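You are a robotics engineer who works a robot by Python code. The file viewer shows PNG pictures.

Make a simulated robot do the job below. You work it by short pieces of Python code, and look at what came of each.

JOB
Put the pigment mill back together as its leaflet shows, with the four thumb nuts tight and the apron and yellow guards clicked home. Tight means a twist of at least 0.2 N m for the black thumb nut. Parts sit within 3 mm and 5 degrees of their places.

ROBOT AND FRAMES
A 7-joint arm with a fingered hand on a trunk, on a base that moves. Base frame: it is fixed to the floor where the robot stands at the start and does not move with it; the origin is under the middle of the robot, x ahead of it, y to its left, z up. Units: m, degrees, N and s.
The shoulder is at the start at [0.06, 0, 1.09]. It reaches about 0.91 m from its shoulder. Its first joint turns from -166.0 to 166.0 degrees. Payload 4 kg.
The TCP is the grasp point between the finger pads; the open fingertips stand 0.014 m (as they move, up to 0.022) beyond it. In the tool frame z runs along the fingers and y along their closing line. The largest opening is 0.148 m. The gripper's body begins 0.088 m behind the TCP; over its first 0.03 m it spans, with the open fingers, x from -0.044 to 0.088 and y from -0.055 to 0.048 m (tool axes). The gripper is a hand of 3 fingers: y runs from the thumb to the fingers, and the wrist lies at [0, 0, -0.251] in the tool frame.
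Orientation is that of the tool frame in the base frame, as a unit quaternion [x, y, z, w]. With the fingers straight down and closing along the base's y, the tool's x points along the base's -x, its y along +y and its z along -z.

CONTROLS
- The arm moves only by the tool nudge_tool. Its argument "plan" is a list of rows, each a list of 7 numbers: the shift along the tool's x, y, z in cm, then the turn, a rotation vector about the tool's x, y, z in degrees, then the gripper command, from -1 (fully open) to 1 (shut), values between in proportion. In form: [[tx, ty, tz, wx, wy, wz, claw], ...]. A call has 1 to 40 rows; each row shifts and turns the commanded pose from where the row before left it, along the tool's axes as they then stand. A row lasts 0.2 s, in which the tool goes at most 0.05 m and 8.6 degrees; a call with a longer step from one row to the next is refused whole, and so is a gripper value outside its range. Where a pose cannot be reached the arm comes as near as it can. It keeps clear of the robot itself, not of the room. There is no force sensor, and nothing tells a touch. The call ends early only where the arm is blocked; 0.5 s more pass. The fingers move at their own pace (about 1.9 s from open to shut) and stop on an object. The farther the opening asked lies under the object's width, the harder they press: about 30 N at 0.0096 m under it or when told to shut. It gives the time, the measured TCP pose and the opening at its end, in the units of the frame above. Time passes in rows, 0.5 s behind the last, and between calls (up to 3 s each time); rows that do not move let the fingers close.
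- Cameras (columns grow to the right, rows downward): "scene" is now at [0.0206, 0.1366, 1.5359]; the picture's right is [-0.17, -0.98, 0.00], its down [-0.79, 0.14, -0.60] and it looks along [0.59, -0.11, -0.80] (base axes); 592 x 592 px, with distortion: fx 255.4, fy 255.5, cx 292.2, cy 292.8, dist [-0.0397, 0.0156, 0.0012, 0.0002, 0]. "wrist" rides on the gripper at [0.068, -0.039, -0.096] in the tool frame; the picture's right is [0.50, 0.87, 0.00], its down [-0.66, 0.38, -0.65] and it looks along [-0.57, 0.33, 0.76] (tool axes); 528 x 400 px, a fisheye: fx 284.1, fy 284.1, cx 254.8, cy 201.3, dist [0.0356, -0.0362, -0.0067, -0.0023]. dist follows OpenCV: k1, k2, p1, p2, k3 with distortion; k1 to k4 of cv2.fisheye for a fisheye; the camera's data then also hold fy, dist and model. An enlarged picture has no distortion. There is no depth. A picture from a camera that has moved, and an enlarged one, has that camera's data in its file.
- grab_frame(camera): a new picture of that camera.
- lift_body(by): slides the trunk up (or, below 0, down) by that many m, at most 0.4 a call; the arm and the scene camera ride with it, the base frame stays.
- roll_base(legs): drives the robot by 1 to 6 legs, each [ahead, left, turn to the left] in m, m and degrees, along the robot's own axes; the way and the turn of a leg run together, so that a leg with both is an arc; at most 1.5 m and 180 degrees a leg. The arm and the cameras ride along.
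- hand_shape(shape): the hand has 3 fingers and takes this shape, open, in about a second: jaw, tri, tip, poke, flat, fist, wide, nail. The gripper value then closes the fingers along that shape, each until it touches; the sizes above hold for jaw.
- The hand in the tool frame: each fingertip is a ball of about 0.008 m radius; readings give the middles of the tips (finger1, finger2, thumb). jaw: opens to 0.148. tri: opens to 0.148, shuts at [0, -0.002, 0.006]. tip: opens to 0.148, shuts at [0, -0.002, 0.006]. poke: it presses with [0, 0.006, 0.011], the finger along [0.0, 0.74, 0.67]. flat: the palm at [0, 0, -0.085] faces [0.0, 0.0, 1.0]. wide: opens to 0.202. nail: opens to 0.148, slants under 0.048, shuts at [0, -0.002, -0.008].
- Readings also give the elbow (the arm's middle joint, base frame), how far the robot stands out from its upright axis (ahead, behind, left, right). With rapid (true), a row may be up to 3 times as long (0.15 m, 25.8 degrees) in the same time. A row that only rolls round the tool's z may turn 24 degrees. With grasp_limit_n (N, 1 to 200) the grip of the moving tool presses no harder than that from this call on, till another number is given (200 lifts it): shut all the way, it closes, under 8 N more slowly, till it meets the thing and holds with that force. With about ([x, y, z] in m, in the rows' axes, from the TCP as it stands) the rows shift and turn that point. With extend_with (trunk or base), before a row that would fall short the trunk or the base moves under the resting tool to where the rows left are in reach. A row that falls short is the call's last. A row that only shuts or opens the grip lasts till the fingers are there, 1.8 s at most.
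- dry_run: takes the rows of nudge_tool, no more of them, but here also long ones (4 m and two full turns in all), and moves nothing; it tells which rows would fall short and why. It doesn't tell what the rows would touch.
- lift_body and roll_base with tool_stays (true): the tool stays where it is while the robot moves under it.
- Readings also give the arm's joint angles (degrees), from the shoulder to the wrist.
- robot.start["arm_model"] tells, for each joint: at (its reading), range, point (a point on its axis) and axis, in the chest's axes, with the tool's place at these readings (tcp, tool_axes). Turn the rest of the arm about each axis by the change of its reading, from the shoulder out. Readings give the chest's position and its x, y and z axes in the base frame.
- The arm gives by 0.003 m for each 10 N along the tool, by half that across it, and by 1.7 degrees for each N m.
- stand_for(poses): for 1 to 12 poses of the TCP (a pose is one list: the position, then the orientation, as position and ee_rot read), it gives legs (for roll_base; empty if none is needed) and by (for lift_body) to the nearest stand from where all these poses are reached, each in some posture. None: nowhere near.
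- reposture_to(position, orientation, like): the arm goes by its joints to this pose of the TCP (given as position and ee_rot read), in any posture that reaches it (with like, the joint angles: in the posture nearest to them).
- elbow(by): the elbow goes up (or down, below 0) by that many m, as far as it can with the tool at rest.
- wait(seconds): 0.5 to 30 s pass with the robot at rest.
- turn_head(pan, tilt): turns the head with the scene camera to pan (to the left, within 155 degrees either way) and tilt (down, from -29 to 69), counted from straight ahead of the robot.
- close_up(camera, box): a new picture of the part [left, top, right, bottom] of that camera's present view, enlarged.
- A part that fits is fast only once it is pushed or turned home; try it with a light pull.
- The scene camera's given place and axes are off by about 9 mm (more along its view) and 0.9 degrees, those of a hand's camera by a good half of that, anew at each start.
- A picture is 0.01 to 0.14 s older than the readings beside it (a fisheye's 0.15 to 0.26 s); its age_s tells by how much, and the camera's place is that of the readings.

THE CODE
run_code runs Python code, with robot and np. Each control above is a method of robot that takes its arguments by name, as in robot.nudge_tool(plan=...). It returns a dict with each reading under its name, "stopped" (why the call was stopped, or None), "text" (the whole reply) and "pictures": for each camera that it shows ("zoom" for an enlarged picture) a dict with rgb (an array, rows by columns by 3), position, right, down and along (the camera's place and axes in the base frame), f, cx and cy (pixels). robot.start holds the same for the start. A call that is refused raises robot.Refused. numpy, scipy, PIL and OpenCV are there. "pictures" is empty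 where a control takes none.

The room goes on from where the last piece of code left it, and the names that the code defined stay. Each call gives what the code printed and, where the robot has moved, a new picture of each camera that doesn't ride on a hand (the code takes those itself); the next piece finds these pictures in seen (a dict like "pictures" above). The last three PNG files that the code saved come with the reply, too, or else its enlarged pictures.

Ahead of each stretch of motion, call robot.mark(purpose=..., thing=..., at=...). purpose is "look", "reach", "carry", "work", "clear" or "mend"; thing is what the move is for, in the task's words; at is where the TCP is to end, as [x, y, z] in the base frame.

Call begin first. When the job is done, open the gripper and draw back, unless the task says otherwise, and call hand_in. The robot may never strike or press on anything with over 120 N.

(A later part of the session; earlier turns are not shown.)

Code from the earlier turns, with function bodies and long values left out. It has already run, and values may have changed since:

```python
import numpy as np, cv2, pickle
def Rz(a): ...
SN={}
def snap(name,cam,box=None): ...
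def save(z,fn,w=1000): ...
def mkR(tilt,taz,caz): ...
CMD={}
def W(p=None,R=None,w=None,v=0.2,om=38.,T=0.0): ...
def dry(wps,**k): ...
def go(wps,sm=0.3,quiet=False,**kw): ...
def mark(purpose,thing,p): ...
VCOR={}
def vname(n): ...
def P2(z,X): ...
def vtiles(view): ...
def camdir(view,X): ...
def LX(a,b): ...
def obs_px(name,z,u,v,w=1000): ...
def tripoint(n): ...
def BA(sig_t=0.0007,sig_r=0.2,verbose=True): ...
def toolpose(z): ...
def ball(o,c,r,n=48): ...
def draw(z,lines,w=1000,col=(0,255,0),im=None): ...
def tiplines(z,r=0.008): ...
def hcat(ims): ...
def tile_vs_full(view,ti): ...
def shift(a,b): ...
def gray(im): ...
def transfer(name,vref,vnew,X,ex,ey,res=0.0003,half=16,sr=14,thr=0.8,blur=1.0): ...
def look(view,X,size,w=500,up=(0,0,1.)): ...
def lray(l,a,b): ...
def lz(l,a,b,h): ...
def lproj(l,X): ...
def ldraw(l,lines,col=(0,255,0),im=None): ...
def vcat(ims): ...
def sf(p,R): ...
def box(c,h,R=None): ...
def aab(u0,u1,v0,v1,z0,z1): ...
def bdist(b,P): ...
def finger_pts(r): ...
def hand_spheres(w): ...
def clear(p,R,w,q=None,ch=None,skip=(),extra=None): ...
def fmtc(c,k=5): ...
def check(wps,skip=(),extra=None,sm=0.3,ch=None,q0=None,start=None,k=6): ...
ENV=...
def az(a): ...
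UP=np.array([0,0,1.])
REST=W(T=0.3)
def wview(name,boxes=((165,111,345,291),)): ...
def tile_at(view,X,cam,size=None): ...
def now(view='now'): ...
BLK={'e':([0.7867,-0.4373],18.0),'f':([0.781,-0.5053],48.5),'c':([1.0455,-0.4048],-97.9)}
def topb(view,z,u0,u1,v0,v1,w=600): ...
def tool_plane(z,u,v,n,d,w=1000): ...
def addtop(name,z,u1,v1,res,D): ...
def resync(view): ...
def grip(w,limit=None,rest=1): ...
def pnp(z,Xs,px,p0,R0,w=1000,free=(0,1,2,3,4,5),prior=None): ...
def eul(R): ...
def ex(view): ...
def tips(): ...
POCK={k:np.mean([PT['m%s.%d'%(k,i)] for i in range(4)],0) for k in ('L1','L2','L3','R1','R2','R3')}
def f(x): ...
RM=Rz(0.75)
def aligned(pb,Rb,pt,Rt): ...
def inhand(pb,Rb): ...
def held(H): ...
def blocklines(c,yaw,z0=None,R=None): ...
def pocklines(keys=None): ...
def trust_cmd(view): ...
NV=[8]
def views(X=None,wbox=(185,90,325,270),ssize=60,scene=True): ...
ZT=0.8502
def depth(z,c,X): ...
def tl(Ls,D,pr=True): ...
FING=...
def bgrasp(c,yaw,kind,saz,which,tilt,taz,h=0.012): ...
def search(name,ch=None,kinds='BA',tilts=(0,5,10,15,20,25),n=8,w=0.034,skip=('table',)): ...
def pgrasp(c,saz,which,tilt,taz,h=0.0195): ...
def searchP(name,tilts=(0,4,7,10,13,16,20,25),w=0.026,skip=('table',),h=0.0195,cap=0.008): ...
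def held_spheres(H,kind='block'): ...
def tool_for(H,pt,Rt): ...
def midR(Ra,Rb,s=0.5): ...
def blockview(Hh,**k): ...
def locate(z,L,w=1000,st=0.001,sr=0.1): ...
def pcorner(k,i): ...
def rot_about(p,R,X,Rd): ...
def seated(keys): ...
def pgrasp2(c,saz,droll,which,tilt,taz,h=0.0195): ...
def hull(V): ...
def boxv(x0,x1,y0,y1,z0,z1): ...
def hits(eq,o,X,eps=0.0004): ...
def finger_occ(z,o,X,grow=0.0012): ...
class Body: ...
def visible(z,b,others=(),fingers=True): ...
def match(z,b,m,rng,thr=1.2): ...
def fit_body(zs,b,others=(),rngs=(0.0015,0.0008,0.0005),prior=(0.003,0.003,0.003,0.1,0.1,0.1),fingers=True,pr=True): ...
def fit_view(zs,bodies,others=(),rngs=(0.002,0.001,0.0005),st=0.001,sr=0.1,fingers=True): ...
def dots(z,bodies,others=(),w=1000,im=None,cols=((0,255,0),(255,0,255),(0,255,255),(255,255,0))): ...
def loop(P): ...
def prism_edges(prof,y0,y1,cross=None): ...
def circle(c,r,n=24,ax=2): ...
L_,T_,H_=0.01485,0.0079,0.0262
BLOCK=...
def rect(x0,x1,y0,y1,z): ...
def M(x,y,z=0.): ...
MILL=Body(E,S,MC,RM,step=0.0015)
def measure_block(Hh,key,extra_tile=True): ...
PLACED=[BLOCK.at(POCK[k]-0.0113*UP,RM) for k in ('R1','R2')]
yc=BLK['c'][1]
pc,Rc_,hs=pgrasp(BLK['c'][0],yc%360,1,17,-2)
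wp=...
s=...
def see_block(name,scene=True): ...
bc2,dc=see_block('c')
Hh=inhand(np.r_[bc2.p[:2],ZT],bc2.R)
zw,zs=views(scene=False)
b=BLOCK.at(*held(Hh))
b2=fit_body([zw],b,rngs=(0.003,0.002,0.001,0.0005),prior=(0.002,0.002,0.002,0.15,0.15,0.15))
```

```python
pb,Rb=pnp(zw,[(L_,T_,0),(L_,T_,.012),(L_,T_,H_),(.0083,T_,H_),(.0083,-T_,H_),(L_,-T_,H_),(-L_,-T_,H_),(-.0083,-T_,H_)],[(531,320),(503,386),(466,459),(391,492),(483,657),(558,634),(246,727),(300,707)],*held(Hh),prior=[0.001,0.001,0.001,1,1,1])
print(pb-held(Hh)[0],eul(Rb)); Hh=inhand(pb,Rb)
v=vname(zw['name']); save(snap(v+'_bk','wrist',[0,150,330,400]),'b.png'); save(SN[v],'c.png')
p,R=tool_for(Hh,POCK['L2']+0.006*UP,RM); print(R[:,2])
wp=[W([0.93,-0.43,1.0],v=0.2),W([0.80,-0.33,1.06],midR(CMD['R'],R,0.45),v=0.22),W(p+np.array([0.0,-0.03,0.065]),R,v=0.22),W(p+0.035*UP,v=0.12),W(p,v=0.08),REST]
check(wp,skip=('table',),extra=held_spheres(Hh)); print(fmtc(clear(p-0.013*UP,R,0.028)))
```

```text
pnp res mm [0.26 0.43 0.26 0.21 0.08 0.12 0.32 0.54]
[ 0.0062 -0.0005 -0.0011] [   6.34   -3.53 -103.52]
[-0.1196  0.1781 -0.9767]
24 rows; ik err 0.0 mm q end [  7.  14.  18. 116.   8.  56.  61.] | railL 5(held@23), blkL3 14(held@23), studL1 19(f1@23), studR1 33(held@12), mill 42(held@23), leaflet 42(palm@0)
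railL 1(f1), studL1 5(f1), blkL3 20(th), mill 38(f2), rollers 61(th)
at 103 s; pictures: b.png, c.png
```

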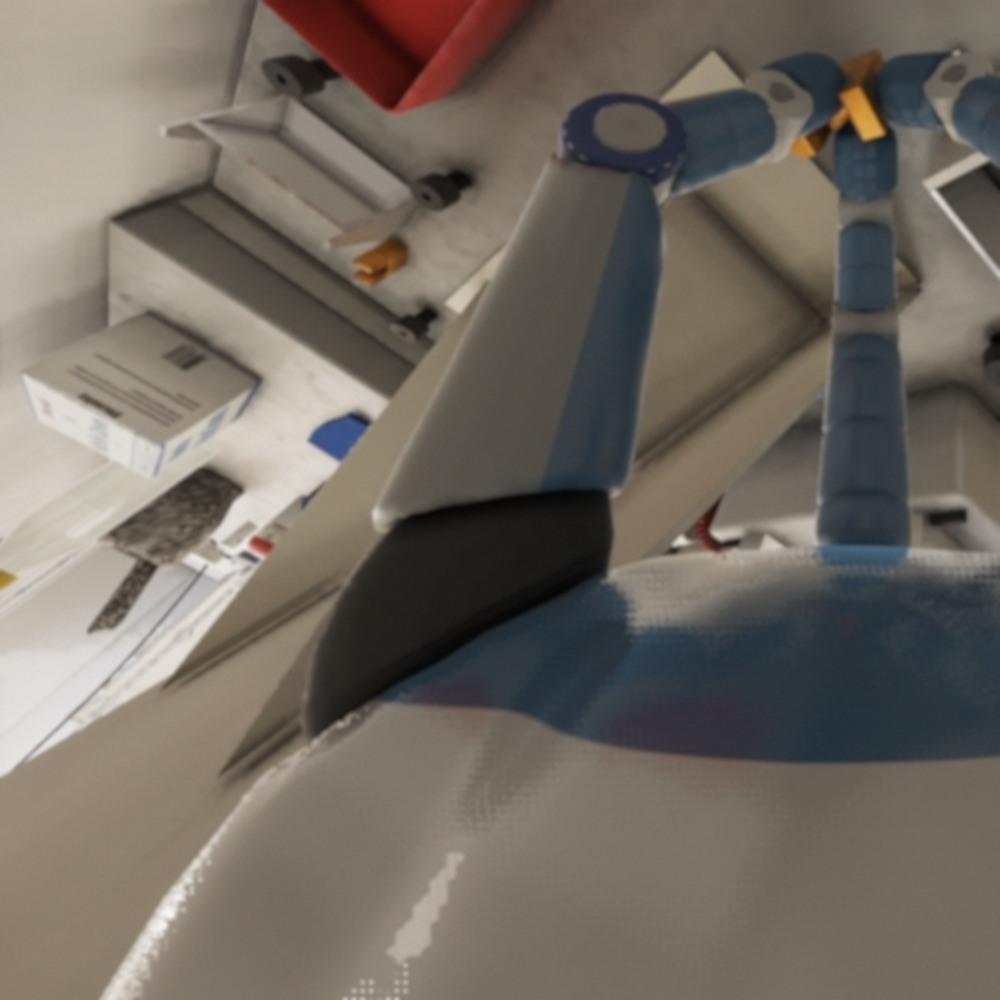

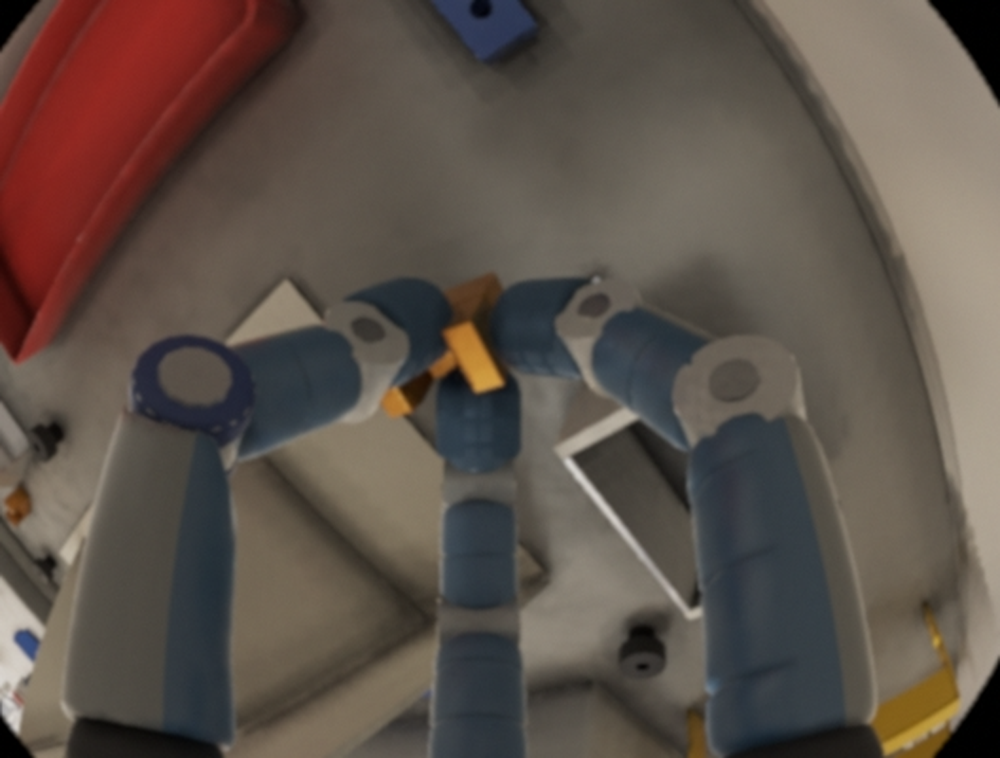

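```python
VB=v
for bx in ([0,180,80,260],[0,230,80,310],[0,300,100,400],[100,130,200,230],[100,220,250,400]): snap('%s_%d'%(v,len(vtiles(v))),'wrist',bx)
go(wp); b,zw,zs=measure_block(Hh,'L2')
```

```text
err mm [-1.0399  1.6847  0.3238] deg [ 0.0862  0.1778 -0.3898]
t 108.3 stopped None p [ 0.6966 -0.1165  0.9875] z [-0.1214  0.1804 -0.9761] y [ 0.5487 -0.8072 -0.2175] w 0.0134 jaw
  q [6.6, 14.3, 17.6, 115.4, 8.5, 56.3, 61.1] elbow [ 0.4598 -0.223   1.4038] tips [[0.0106, 0.004, 0.0054], [-0.0104, 0.004, 0.005], [0.0001, -0.0159, 0.0055]]
exact-cmd mm [ 0.15  0.13 -0.23] deg [ 0.02  0.28 -0.37]
view w28 n 93 shift mm [ 0.19  0.5  -0.08] deg [-0.03  0.07  0.06] cost 0.2
view s28 n 196 shift mm [ 0.26 -0.06 -0.37] deg [-0.01  0.   -0.02] cost 0.41
fit: n [102, 143] moved mm [0.17 1.84 1.97] deg [3.26 0.09 0.36] sd [0.09 0.06 0.06] [0.2  0.2  0.17] cost 0.45
block in pocket frame mm [0.38 2.33 7.89] deg [3.26 0.04 0.37]
at 108 s; pictures: scene, a.png
```

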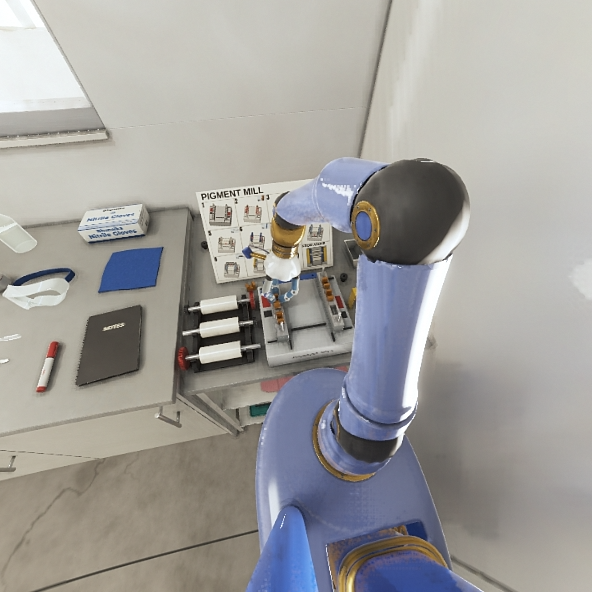

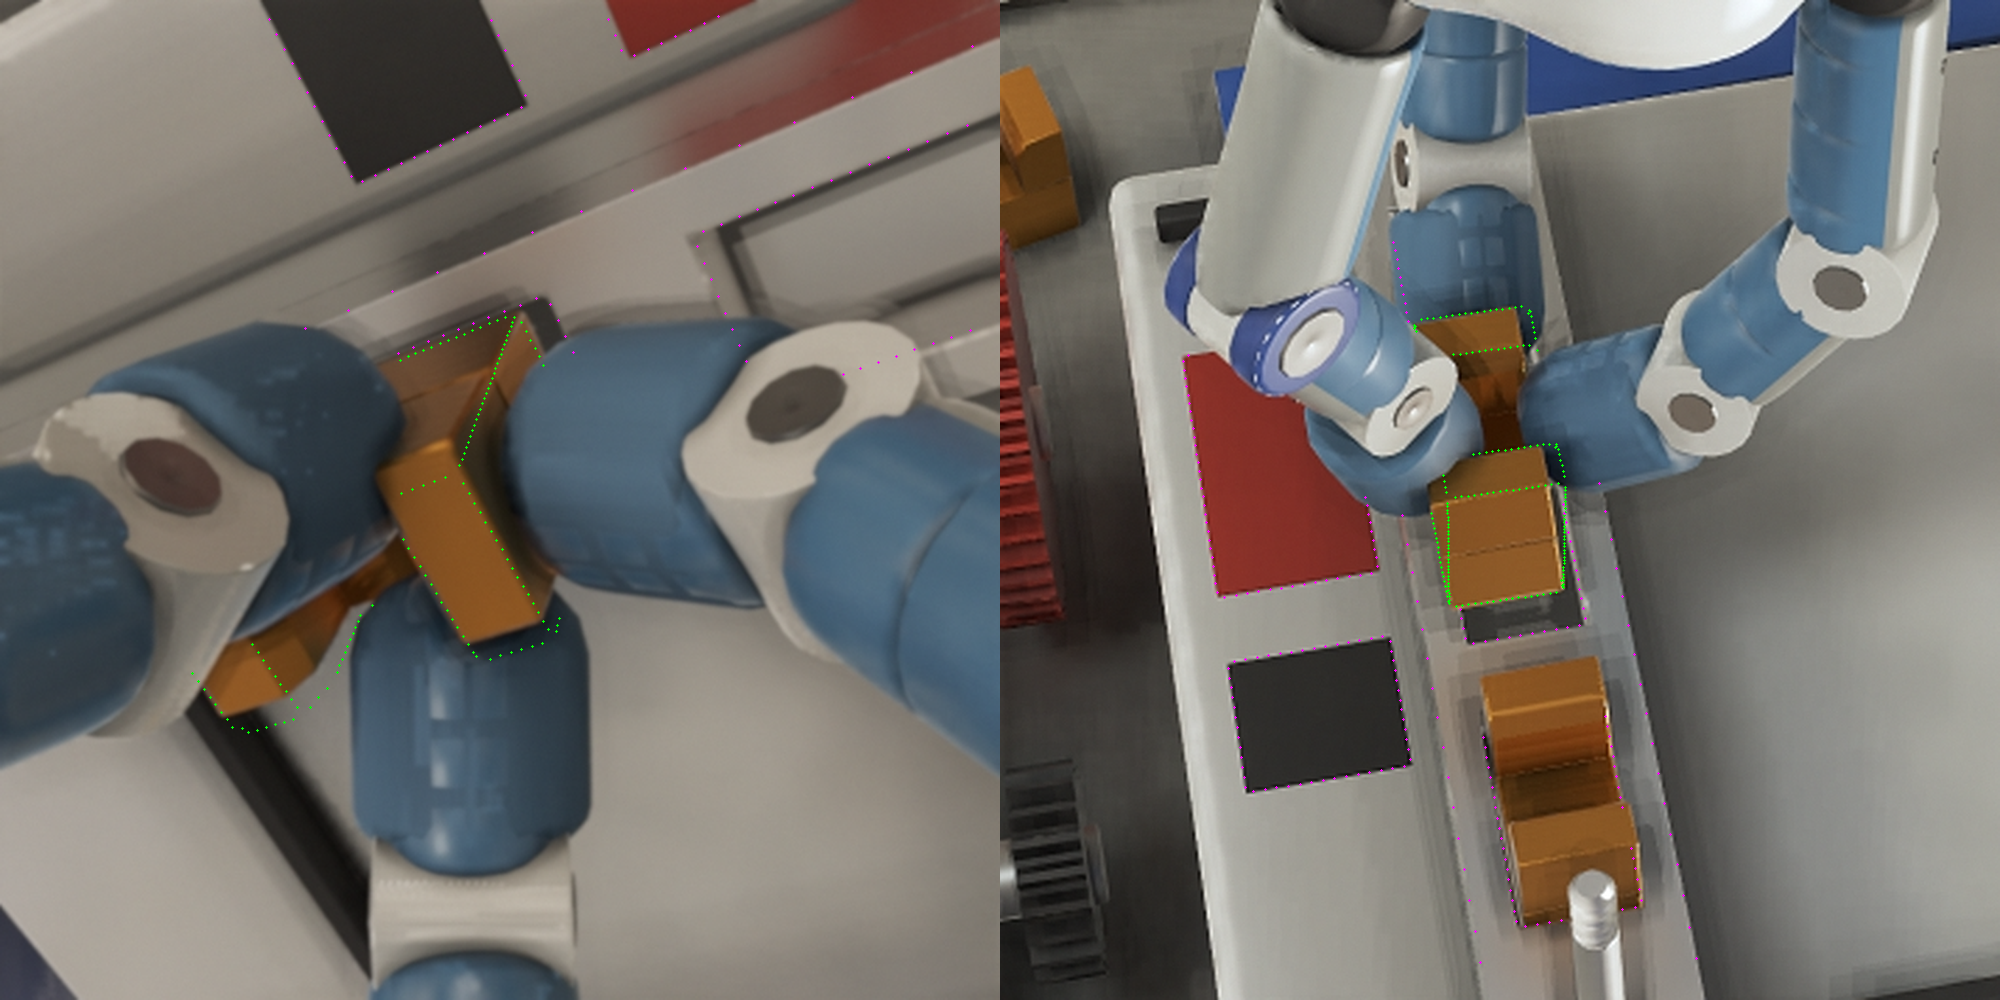

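```python
L,T,H=L_,T_,H_
Xs=[(L,T,0),(L,T,H),(.0083,T,H),(.0083,-T,H),(L,-T,H),(-L,-T,H),(-L,T,0),(-L,-T,0),(-L,T,H),(-L,-T,H),(-.0083,-T,H),(L,-T,H)]
px=[(524,313),(448,438),(380,474),(470,642),(540,621),(222,716),(451,605),(565,590),(433,505),(550,486),(541,447),(518,308)]
print(zw['name'],zs['name'],b.p,eul(b.R))
p,R=pnp([zw]*6+[zs]*6,Xs,px,b.p,b.R)
print((1000*RM.T@(p-POCK['L2'])).round(2),eul(RM.T@R))
b2=fit_body([zw,zs],BLOCK.at(p,R),[MILL]+PLACED,rngs=(0.0008,0.0005))
print((1000*RM.T@(b2.p-POCK['L2'])).round(2),eul(RM.T@b2.R))
hcat([dots(z,[b2,MILL],PLACED) for z in (zw,zs)]).save('a.png')
```

```text
w28_0 s28_1 [ 0.6872 -0.1119  0.9647] [3.26 0.04 1.12]
pnp res mm [0.22 0.47 0.48 0.31 0.33 0.28 0.73 0.07 0.23 0.12 0.25 0.32]
[0.7  1.94 7.31] [-1.94 -0.41 -0.47]
fit: n [126, 199] moved mm [-0.36  0.19  0.39] deg [0.2  0.53 0.2 ] sd [0.08 0.05 0.06] [0.15 0.19 0.12] cost 0.36
[0.35 2.14 7.7 ] [-1.74  0.12 -0.27]
at 108 s; pictures: a.png
```

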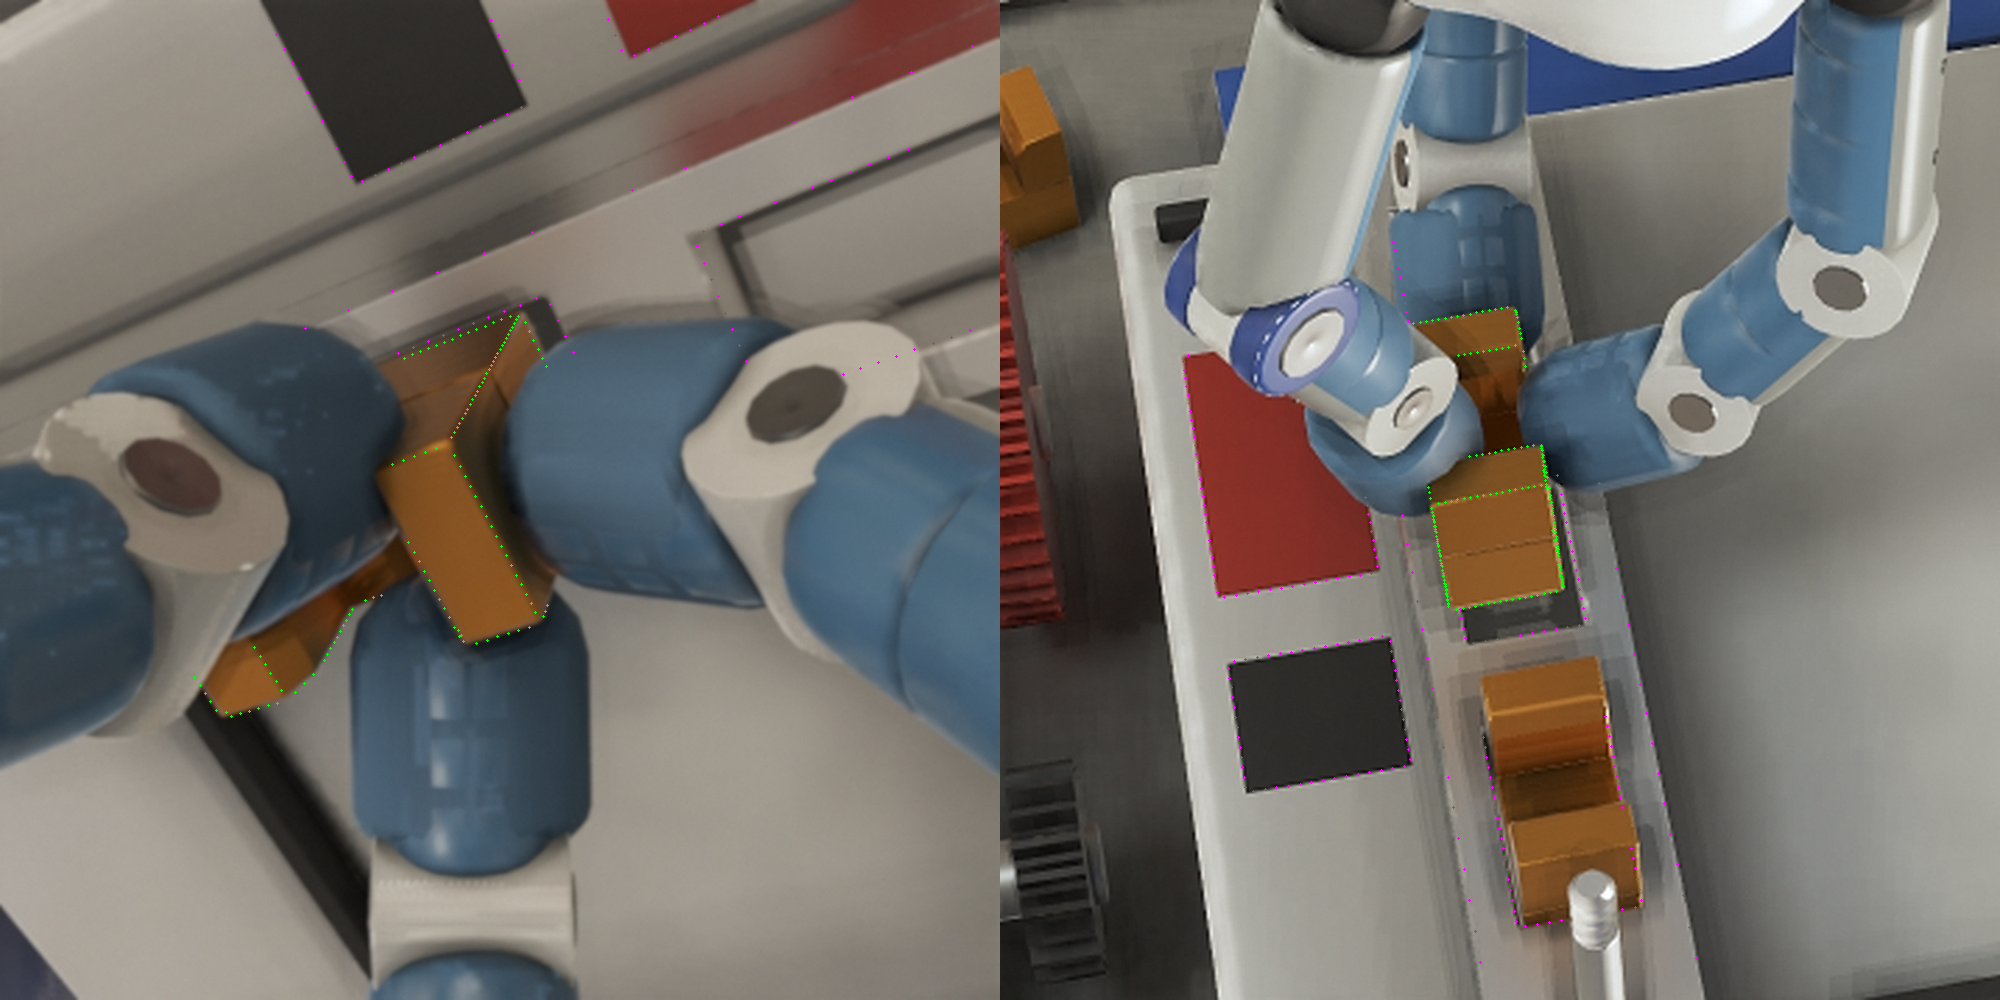

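```python
b=b2
pt,Rt=toolpose(zw)
Hh=(CMD['R'].T@(b.p-pt),CMD['R'].T@b.R)
p,R=aligned(b.p,b.R,POCK['L2']+0.0012*UP,RM)
mark('carry','orange bearing block',p-0.009*UP)
go([W(p,R,v=0.02,om=8),REST],quiet=True)
b,zw,zs=measure_block(Hh,'L2')
```

```text
err mm [-0.8263 -0.6154  0.2968] deg [-0.2881  0.0426 -0.2062]
exact-cmd mm [ 0.42  0.26 -0.24] deg [-0.27  0.04 -0.19]
view w29 n 88 shift mm [-0.11  0.77  0.04] deg [0.03 0.01 0.  ] cost 0.24
view s29 n 198 shift mm [ 0.31 -0.01 -0.39] deg [-0.01  0.   -0.02] cost 0.39
fit: n [127, 161] moved mm [ 0.33 -0.09  0.26] deg [-1.13 -0.42  0.53] sd [0.09 0.05 0.06] [0.17 0.2  0.11] cost 0.4
block in pocket frame mm [0.04 0.19 1.56] deg [-1.14 -0.4   0.54]
at 110 s; pictures: scene, a.png
```

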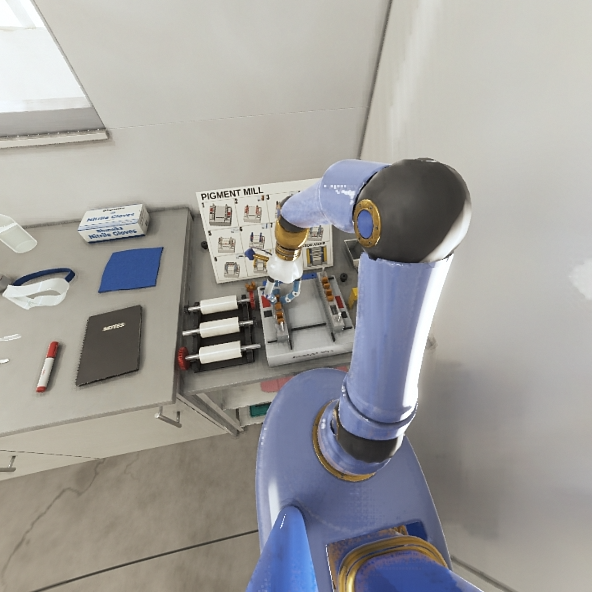

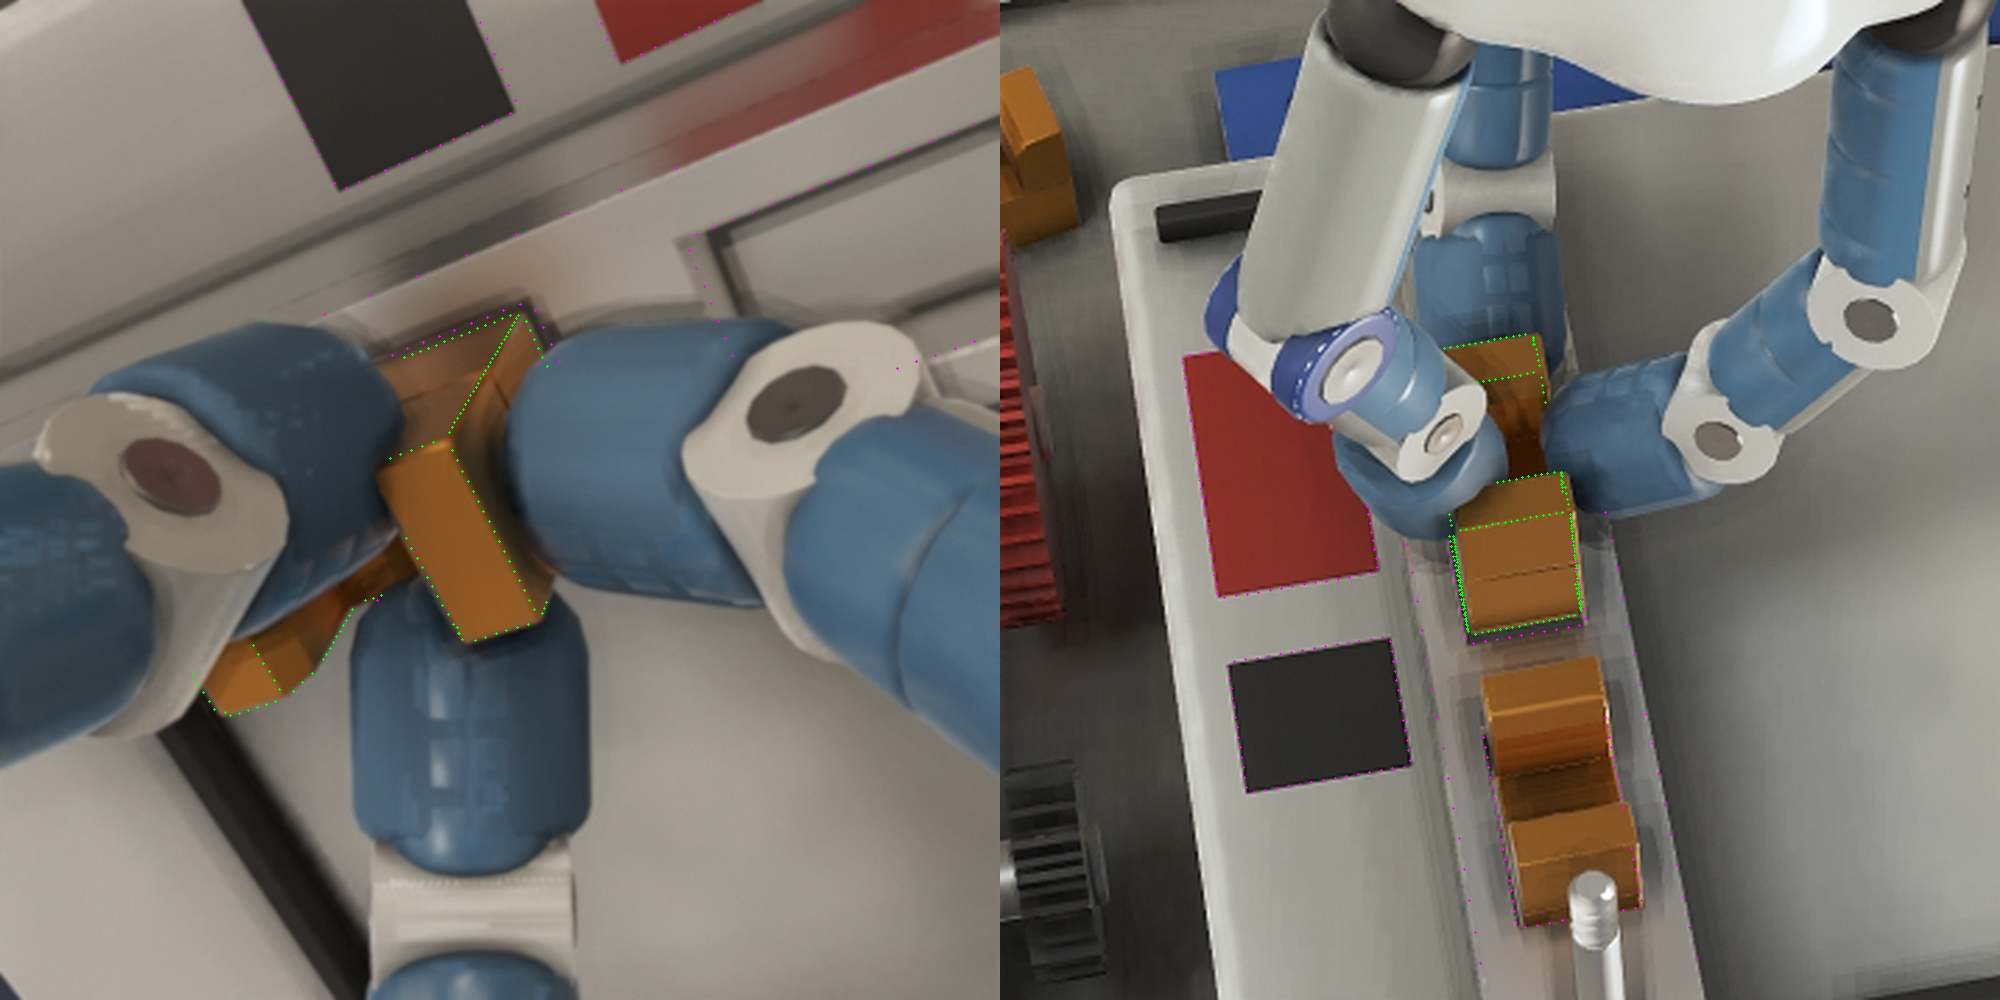

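```python
pt,Rt=toolpose(zw); Hh=(CMD['R'].T@(b.p-pt),CMD['R'].T@b.R)
Rm_=midR(b.R,RM,0.6)
p,R=aligned(b.p,b.R,POCK['L2']+0.0008*UP,Rm_)
go([W(p,R,v=0.01,om=5),W(p-0.005*UP,R,v=0.012),REST],quiet=True)
b,zw,zs=measure_block(Hh,'L2')
```

```text
err mm [ 0.6263  1.6324 -0.209 ] deg [-0.0822  0.072   0.2425]
exact-cmd mm [-0.22  0.99 -0.7 ] deg [-0.06  0.05  0.27]
view w30 n 89 shift mm [0.29 0.45 0.4 ] deg [-0.01 -0.02 -0.03] cost 0.15
view s30 n 193 shift mm [ 0.32 -0.06 -0.39] deg [-0.01  0.01 -0.02] cost 0.39
fit: n [100, 130] moved mm [-0.66 -0.25 -0.55] deg [ 0.21  0.75 -0.88] sd [0.12 0.09 0.06] [0.25 0.25 0.12] cost 0.29
block in pocket frame mm [-0.27 -0.56 -4.4 ] deg [-0.24  0.59 -0.66]
at 111 s; pictures: scene, a.png
```

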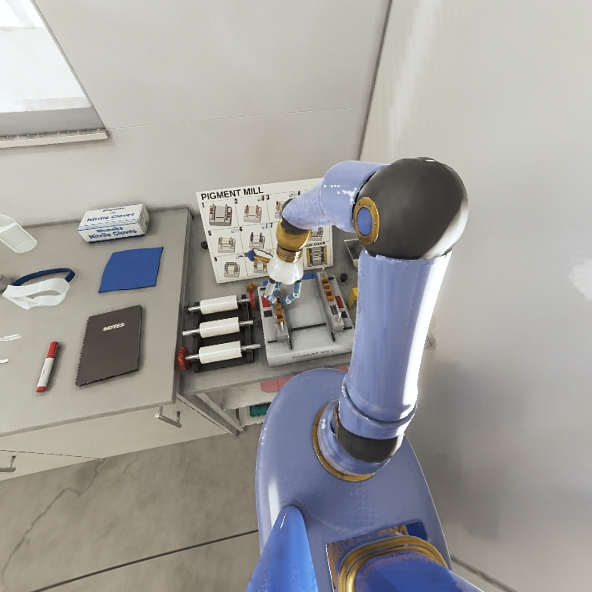

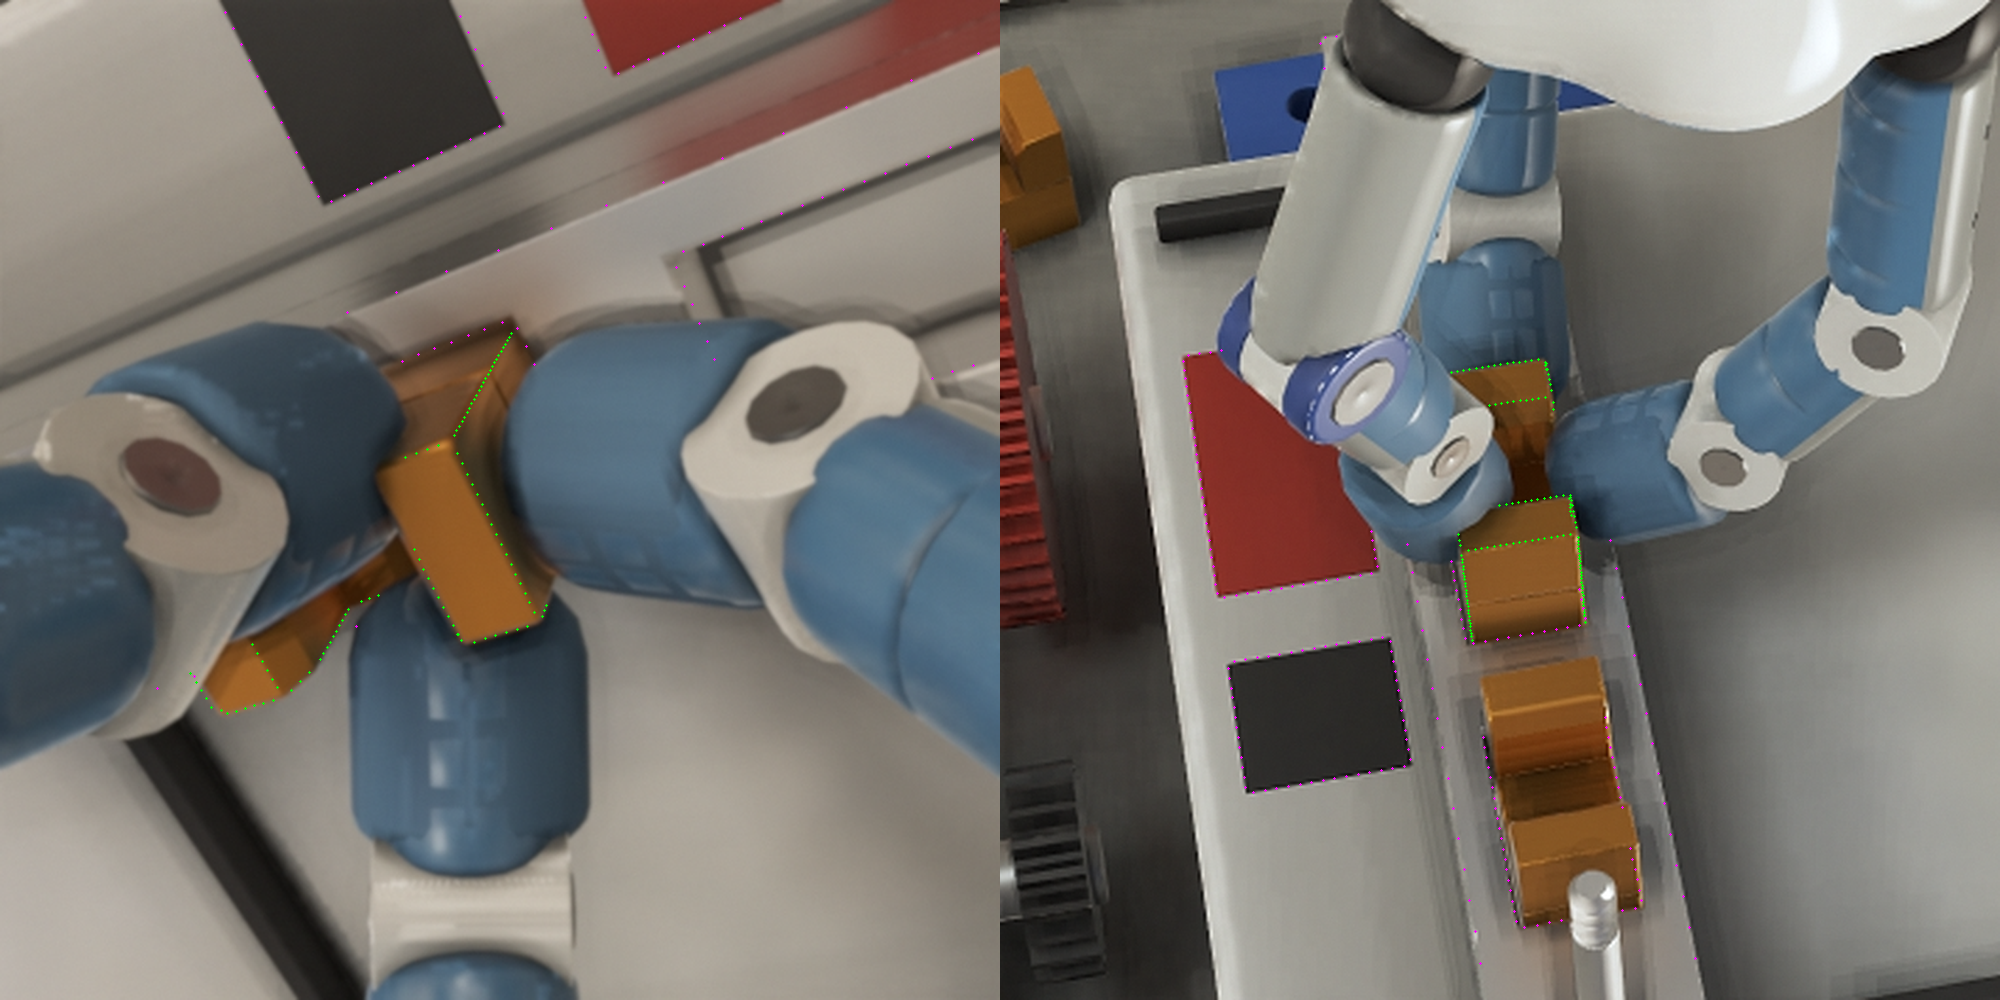

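```python
print(BLK); print(FING); 
for k,v in ENV.items(): print(k,v['c'],v['h'],eul(v['R']))
out=search('a',kinds='B',skip=('table','blk_a','blka'),tilts=(0,5,10,15,20,25,30))
```

```text
{'e': ([0.787, -0.4378], 18.0), 'f': ([0.7815, -0.506], 48.5), 'c': (array([ 1.0468, -0.4053]), np.float64(-98.77)), 'd': ([0.9152, -0.5146], -24.5)}
[[(0.033, -0.092, 0.011), (0.043, -0.04, 0.011), (0.025, -0.013, 0.0105), (0.008, 0.006, 0.008)], [(0.033, -0.092, 0.011), (0.05, -0.042, 0.011), (0.034, -0.013, 0.0105), (0.018, 0.006, 0.008)], [(0.033, -0.092, 0.011), (0.056, -0.044, 0.011), (0.041, -0.015, 0.0105), (0.028, 0.006, 0.008)], [(0.033, -0.092, 0.011), (0.066, -0.0495, 0.011), (0.077, -0.0195, 0.0105), (0.082, 0.006, 0.008)]]
table [ 0.9075 -0.1875  0.8351] [0.3825 0.3625 0.0151] [0. 0. 0.]
counter [0.8925 0.841  0.881 ] [0.3975 0.659  0.021 ] [0. 0. 0.]
wallR [ 0.9    -0.6557  1.2   ] [1.5 0.1 1.2] [0.   0.   0.75]
wallB [1.396 0.5   1.2  ] [0.104 1.5   1.2  ] [0. 0. 0.]
leaflet [ 0.9605 -0.13    0.984 ] [0.002 0.208 0.151] [-0.   30.    0.87]
leaffoot [ 0.98  -0.13   0.854] [0.095 0.208 0.003] [0.   0.   0.87]
mill [ 0.678 -0.189  0.885] [0.123 0.124 0.035] [0.   0.   0.75]
railL [ 0.688  -0.1143  0.9385] [0.095  0.0142 0.0184] [0.   0.   0.75]
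railR [ 0.69   -0.2646  0.9385] [0.095  0.0142 0.0184] [0.   0.   0.75]
hopper [ 0.9203 -0.4345  0.882 ] [0.0543 0.0295 0.01  ] [0. 0. 0.]
hoptab [ 0.92   -0.4355  0.8543] [0.09   0.0125 0.0027] [0. 0. 0.]
tray [ 1.215 -0.295  0.875] [0.06  0.13  0.025] [ 0.   0.  -2.5]
guard2 [ 0.711  -0.436   0.8905] [0.014  0.0885 0.0405] [0.  0.  0.9]
guard1 [ 0.59  -0.437  0.891] [0.016 0.098 0.039] [0. 0. 7.]
rollers [0.6875 0.0625 0.8883] [0.1125 0.1125 0.0367] [0. 0. 0.]
hopperlow [ 0.9203 -0.4345  0.8611] [0.0543 0.0235 0.0109] [0. 0. 0.]
nutR [ 0.82   -0.3605  0.862 ] [0.013 0.013 0.012] [0. 0. 0.]
capF [ 1.185  -0.4715  0.858 ] [0.094 0.011 0.008] [ 0.   0.  -1.3]
capA [ 0.846 -0.176  0.858] [0.011 0.094 0.008] [0.  0.  2.3]
studR1 [ 0.7689 -0.2633  0.978 ] [0.003 0.003 0.021] [0. 0. 0.]
studL3 [ 0.6069 -0.1152  0.978 ] [0.003 0.003 0.021] [0. 0. 0.]
studL1 [ 0.7669 -0.1131  0.978 ] [0.003 0.003 0.021] [0. 0. 0.]
studR3 [ 0.6088 -0.2654  0.978 ] [0.003 0.003 0.021] [0. 0. 0.]
blkR1 [ 0.7338 -0.2639  0.9643] [0.015  0.008  0.0075] [0.   0.   0.75]
blkR2 [ 0.6888 -0.2646  0.9642] [0.015  0.008  0.0075] [0.   0.   0.75]
blkL3 [ 0.6417 -0.1148  0.9643] [0.015  0.008  0.0075] [0.   0.   0.75]
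Traceback (most recent call last):
  File "code83", line 3, in <module>
    out=search('a',kinds='B',skip=('table','blk_a','blka'),tilts=(0,5,10,15,20,25,30))
  File "code49", line 24, in search
    c,yaw=BLK[name]; out=[]
          ~~~^^^^^^
KeyError: 'a'
at 111 s; pictures: none, as the robot has not moved
```

```python
print(sorted({vname(n) for n in SN}))
snap('s31','scene'); z=tile_at('s31',np.array([0.84,-0.05,0.86]),'scene',60); VCOR['s31']=VCOR['s30'].copy()
snap('w31','wrist'); VCOR['w31']=VCOR['w30'].copy(); q=P2(SN['w31'],np.array([0.84,-0.05,0.86])); print(q)
ims=[]
for v in ('s31','w0','w1','w3','s4','s3'):
    try: ims.append(look(v,[0.84,-0.04,0.86],0.16,w=600)['im'])
    except Exception as e: print(v,e)
vcat([hcat(ims[:3]),hcat(ims[3:])]).save('a.png')
```

```text
['now', 's0', 's1', 's10', 's11', 's12', 's14', 's15', 's16', 's17', 's18', 's19', 's2', 's20', 's22', 's23', 's24', 's25', 's26', 's28', 's29', 's3', 's30', 's4', 's5', 's8', 's9', 'w0', 'w1', 'w10', 'w11', 'w12', 'w13', 'w14', 'w15', 'w16', 'w17', 'w18', 'w19', 'w2', 'w20', 'w21', 'w22', 'w23', 'w24', 'w25', 'w26', 'w27', 'w28', 'w29', 'w3', 'w30', 'w4', 'w5', 'w6', 'w7', 'w8', 'w9']
[[426.5143 -20.3932]]
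at 111 s; pictures: a.png
```

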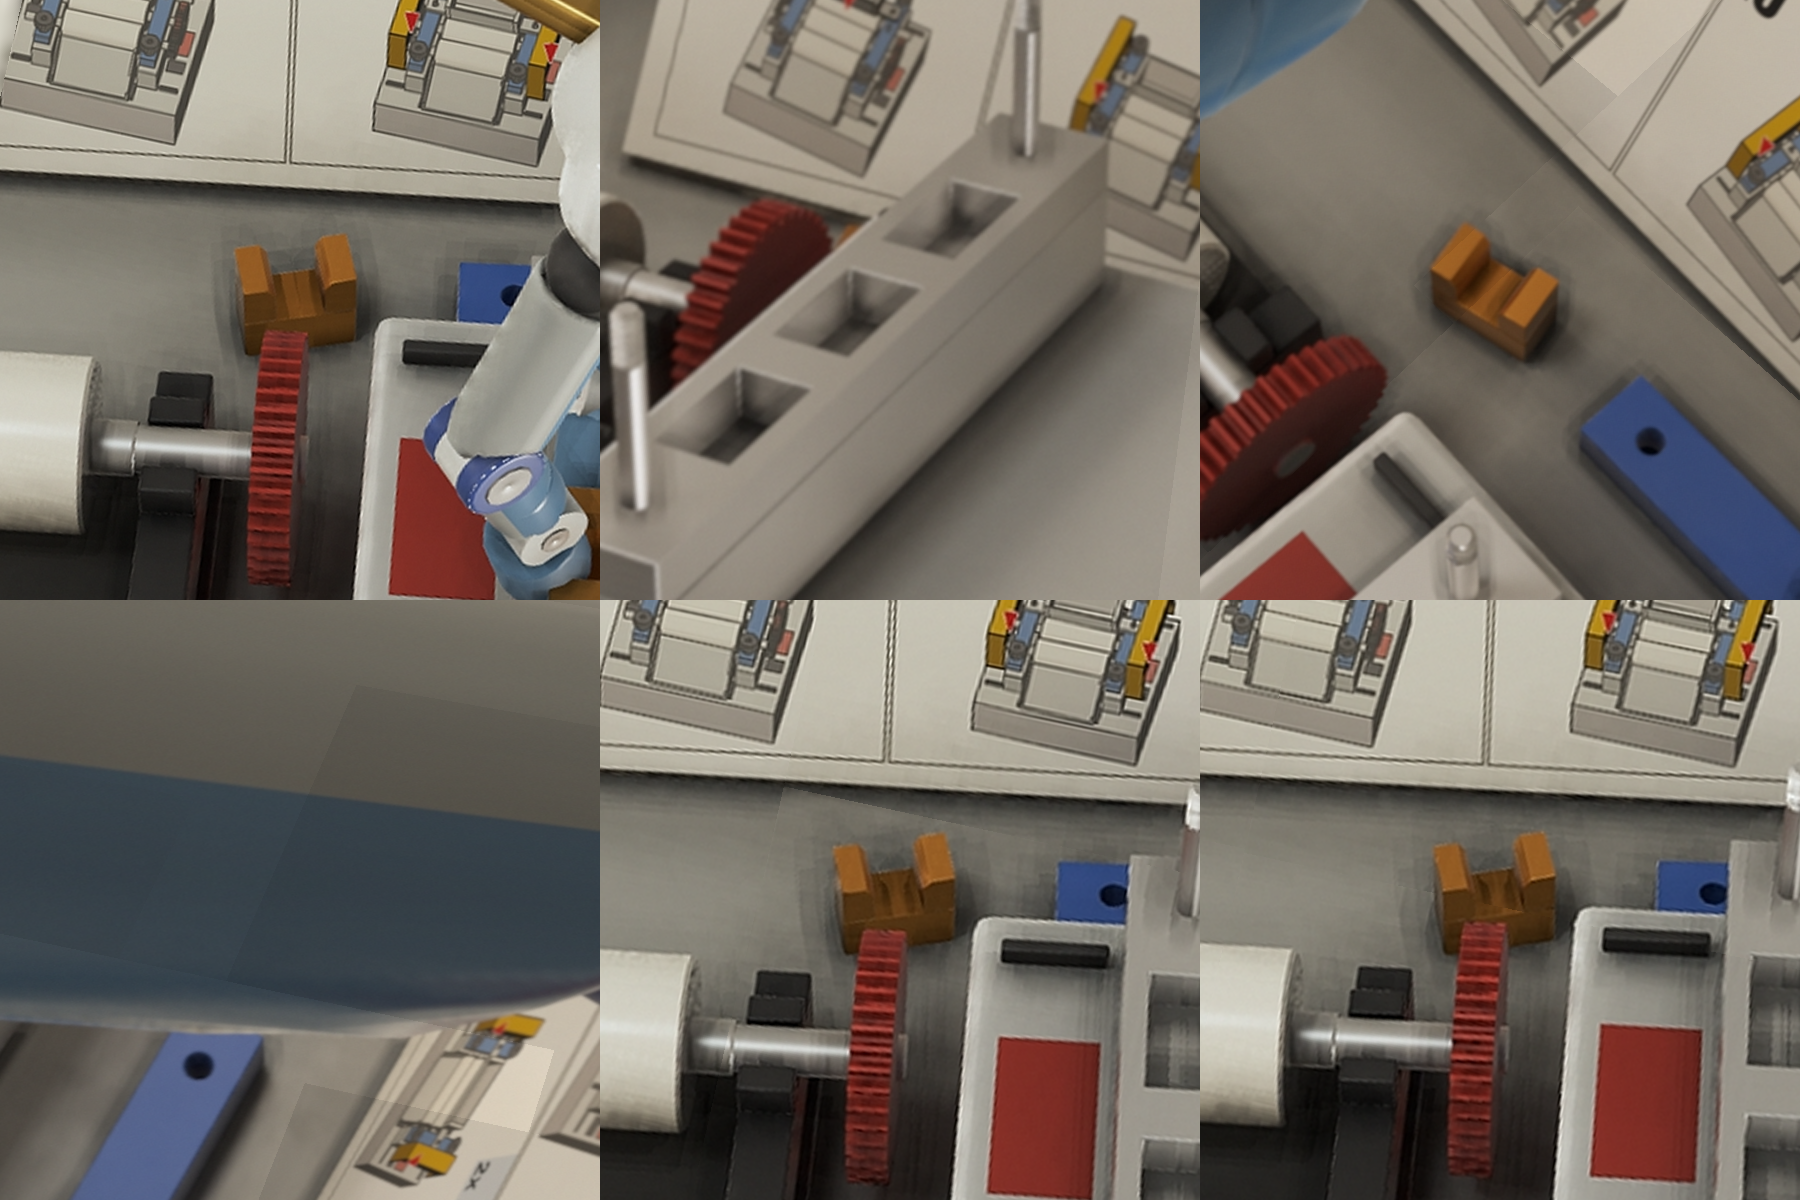

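```python
l=look('s31',[0.84,-0.04,0.86],0.16,w=600)
P=np.array([lz(l,a,b_,ZT+H_) for a,b_ in ((235,249),(345,234),(355,277),(243,293))]); print(P)
c=P.mean(0); d=(P[0]+P[3]-P[1]-P[2]); yaw=np.degrees(np.arctan2(d[1],d[0])); print(c,yaw)
w1t=[z for z in vtiles('w1') if z['box'] is not None]
ba=fit_body([SN['s31_1']]+w1t,BLOCK.at(np.r_[c[:2],ZT],Rz(yaw)),prior=(0.003,0.003,0.0002,0.003,0.003,0.1),fingers=False)
print(ba.p,eul(ba.R)); BLK['a']=(ba.p[:2],eul(ba.R)[2])
for X in ([0.61,0.13,0.89],[0.61,0.0,0.89],[0.72,0.13,0.89],[0.72,0.0,0.89]): tile_at('s31',np.array(X),'scene',70)
ims=[look(v,[0.68,0.06,0.89],0.3,w=1000)['im'] for v in ('s31','s0')]
hcat(ims).save('a.png')
```

```text
[[ 0.8426 -0.0226  0.8764]
 [ 0.8503 -0.051   0.8764]
 [ 0.836  -0.0548  0.8764]
 [ 0.828  -0.0262  0.8764]]
[ 0.8392 -0.0386  0.8764] 105.4372425159058
fit: n [302, 287, 298, 250, 173, 157] moved mm [-0.08  0.04  0.46] deg [-0.11  0.09 -0.06] sd [0.05 0.05 0.1 ] [0.11 0.13 0.13] cost 0.35
[ 0.8392 -0.0386  0.8507] [  0.12   0.08 105.38]
at 111 s; pictures: a.png
```

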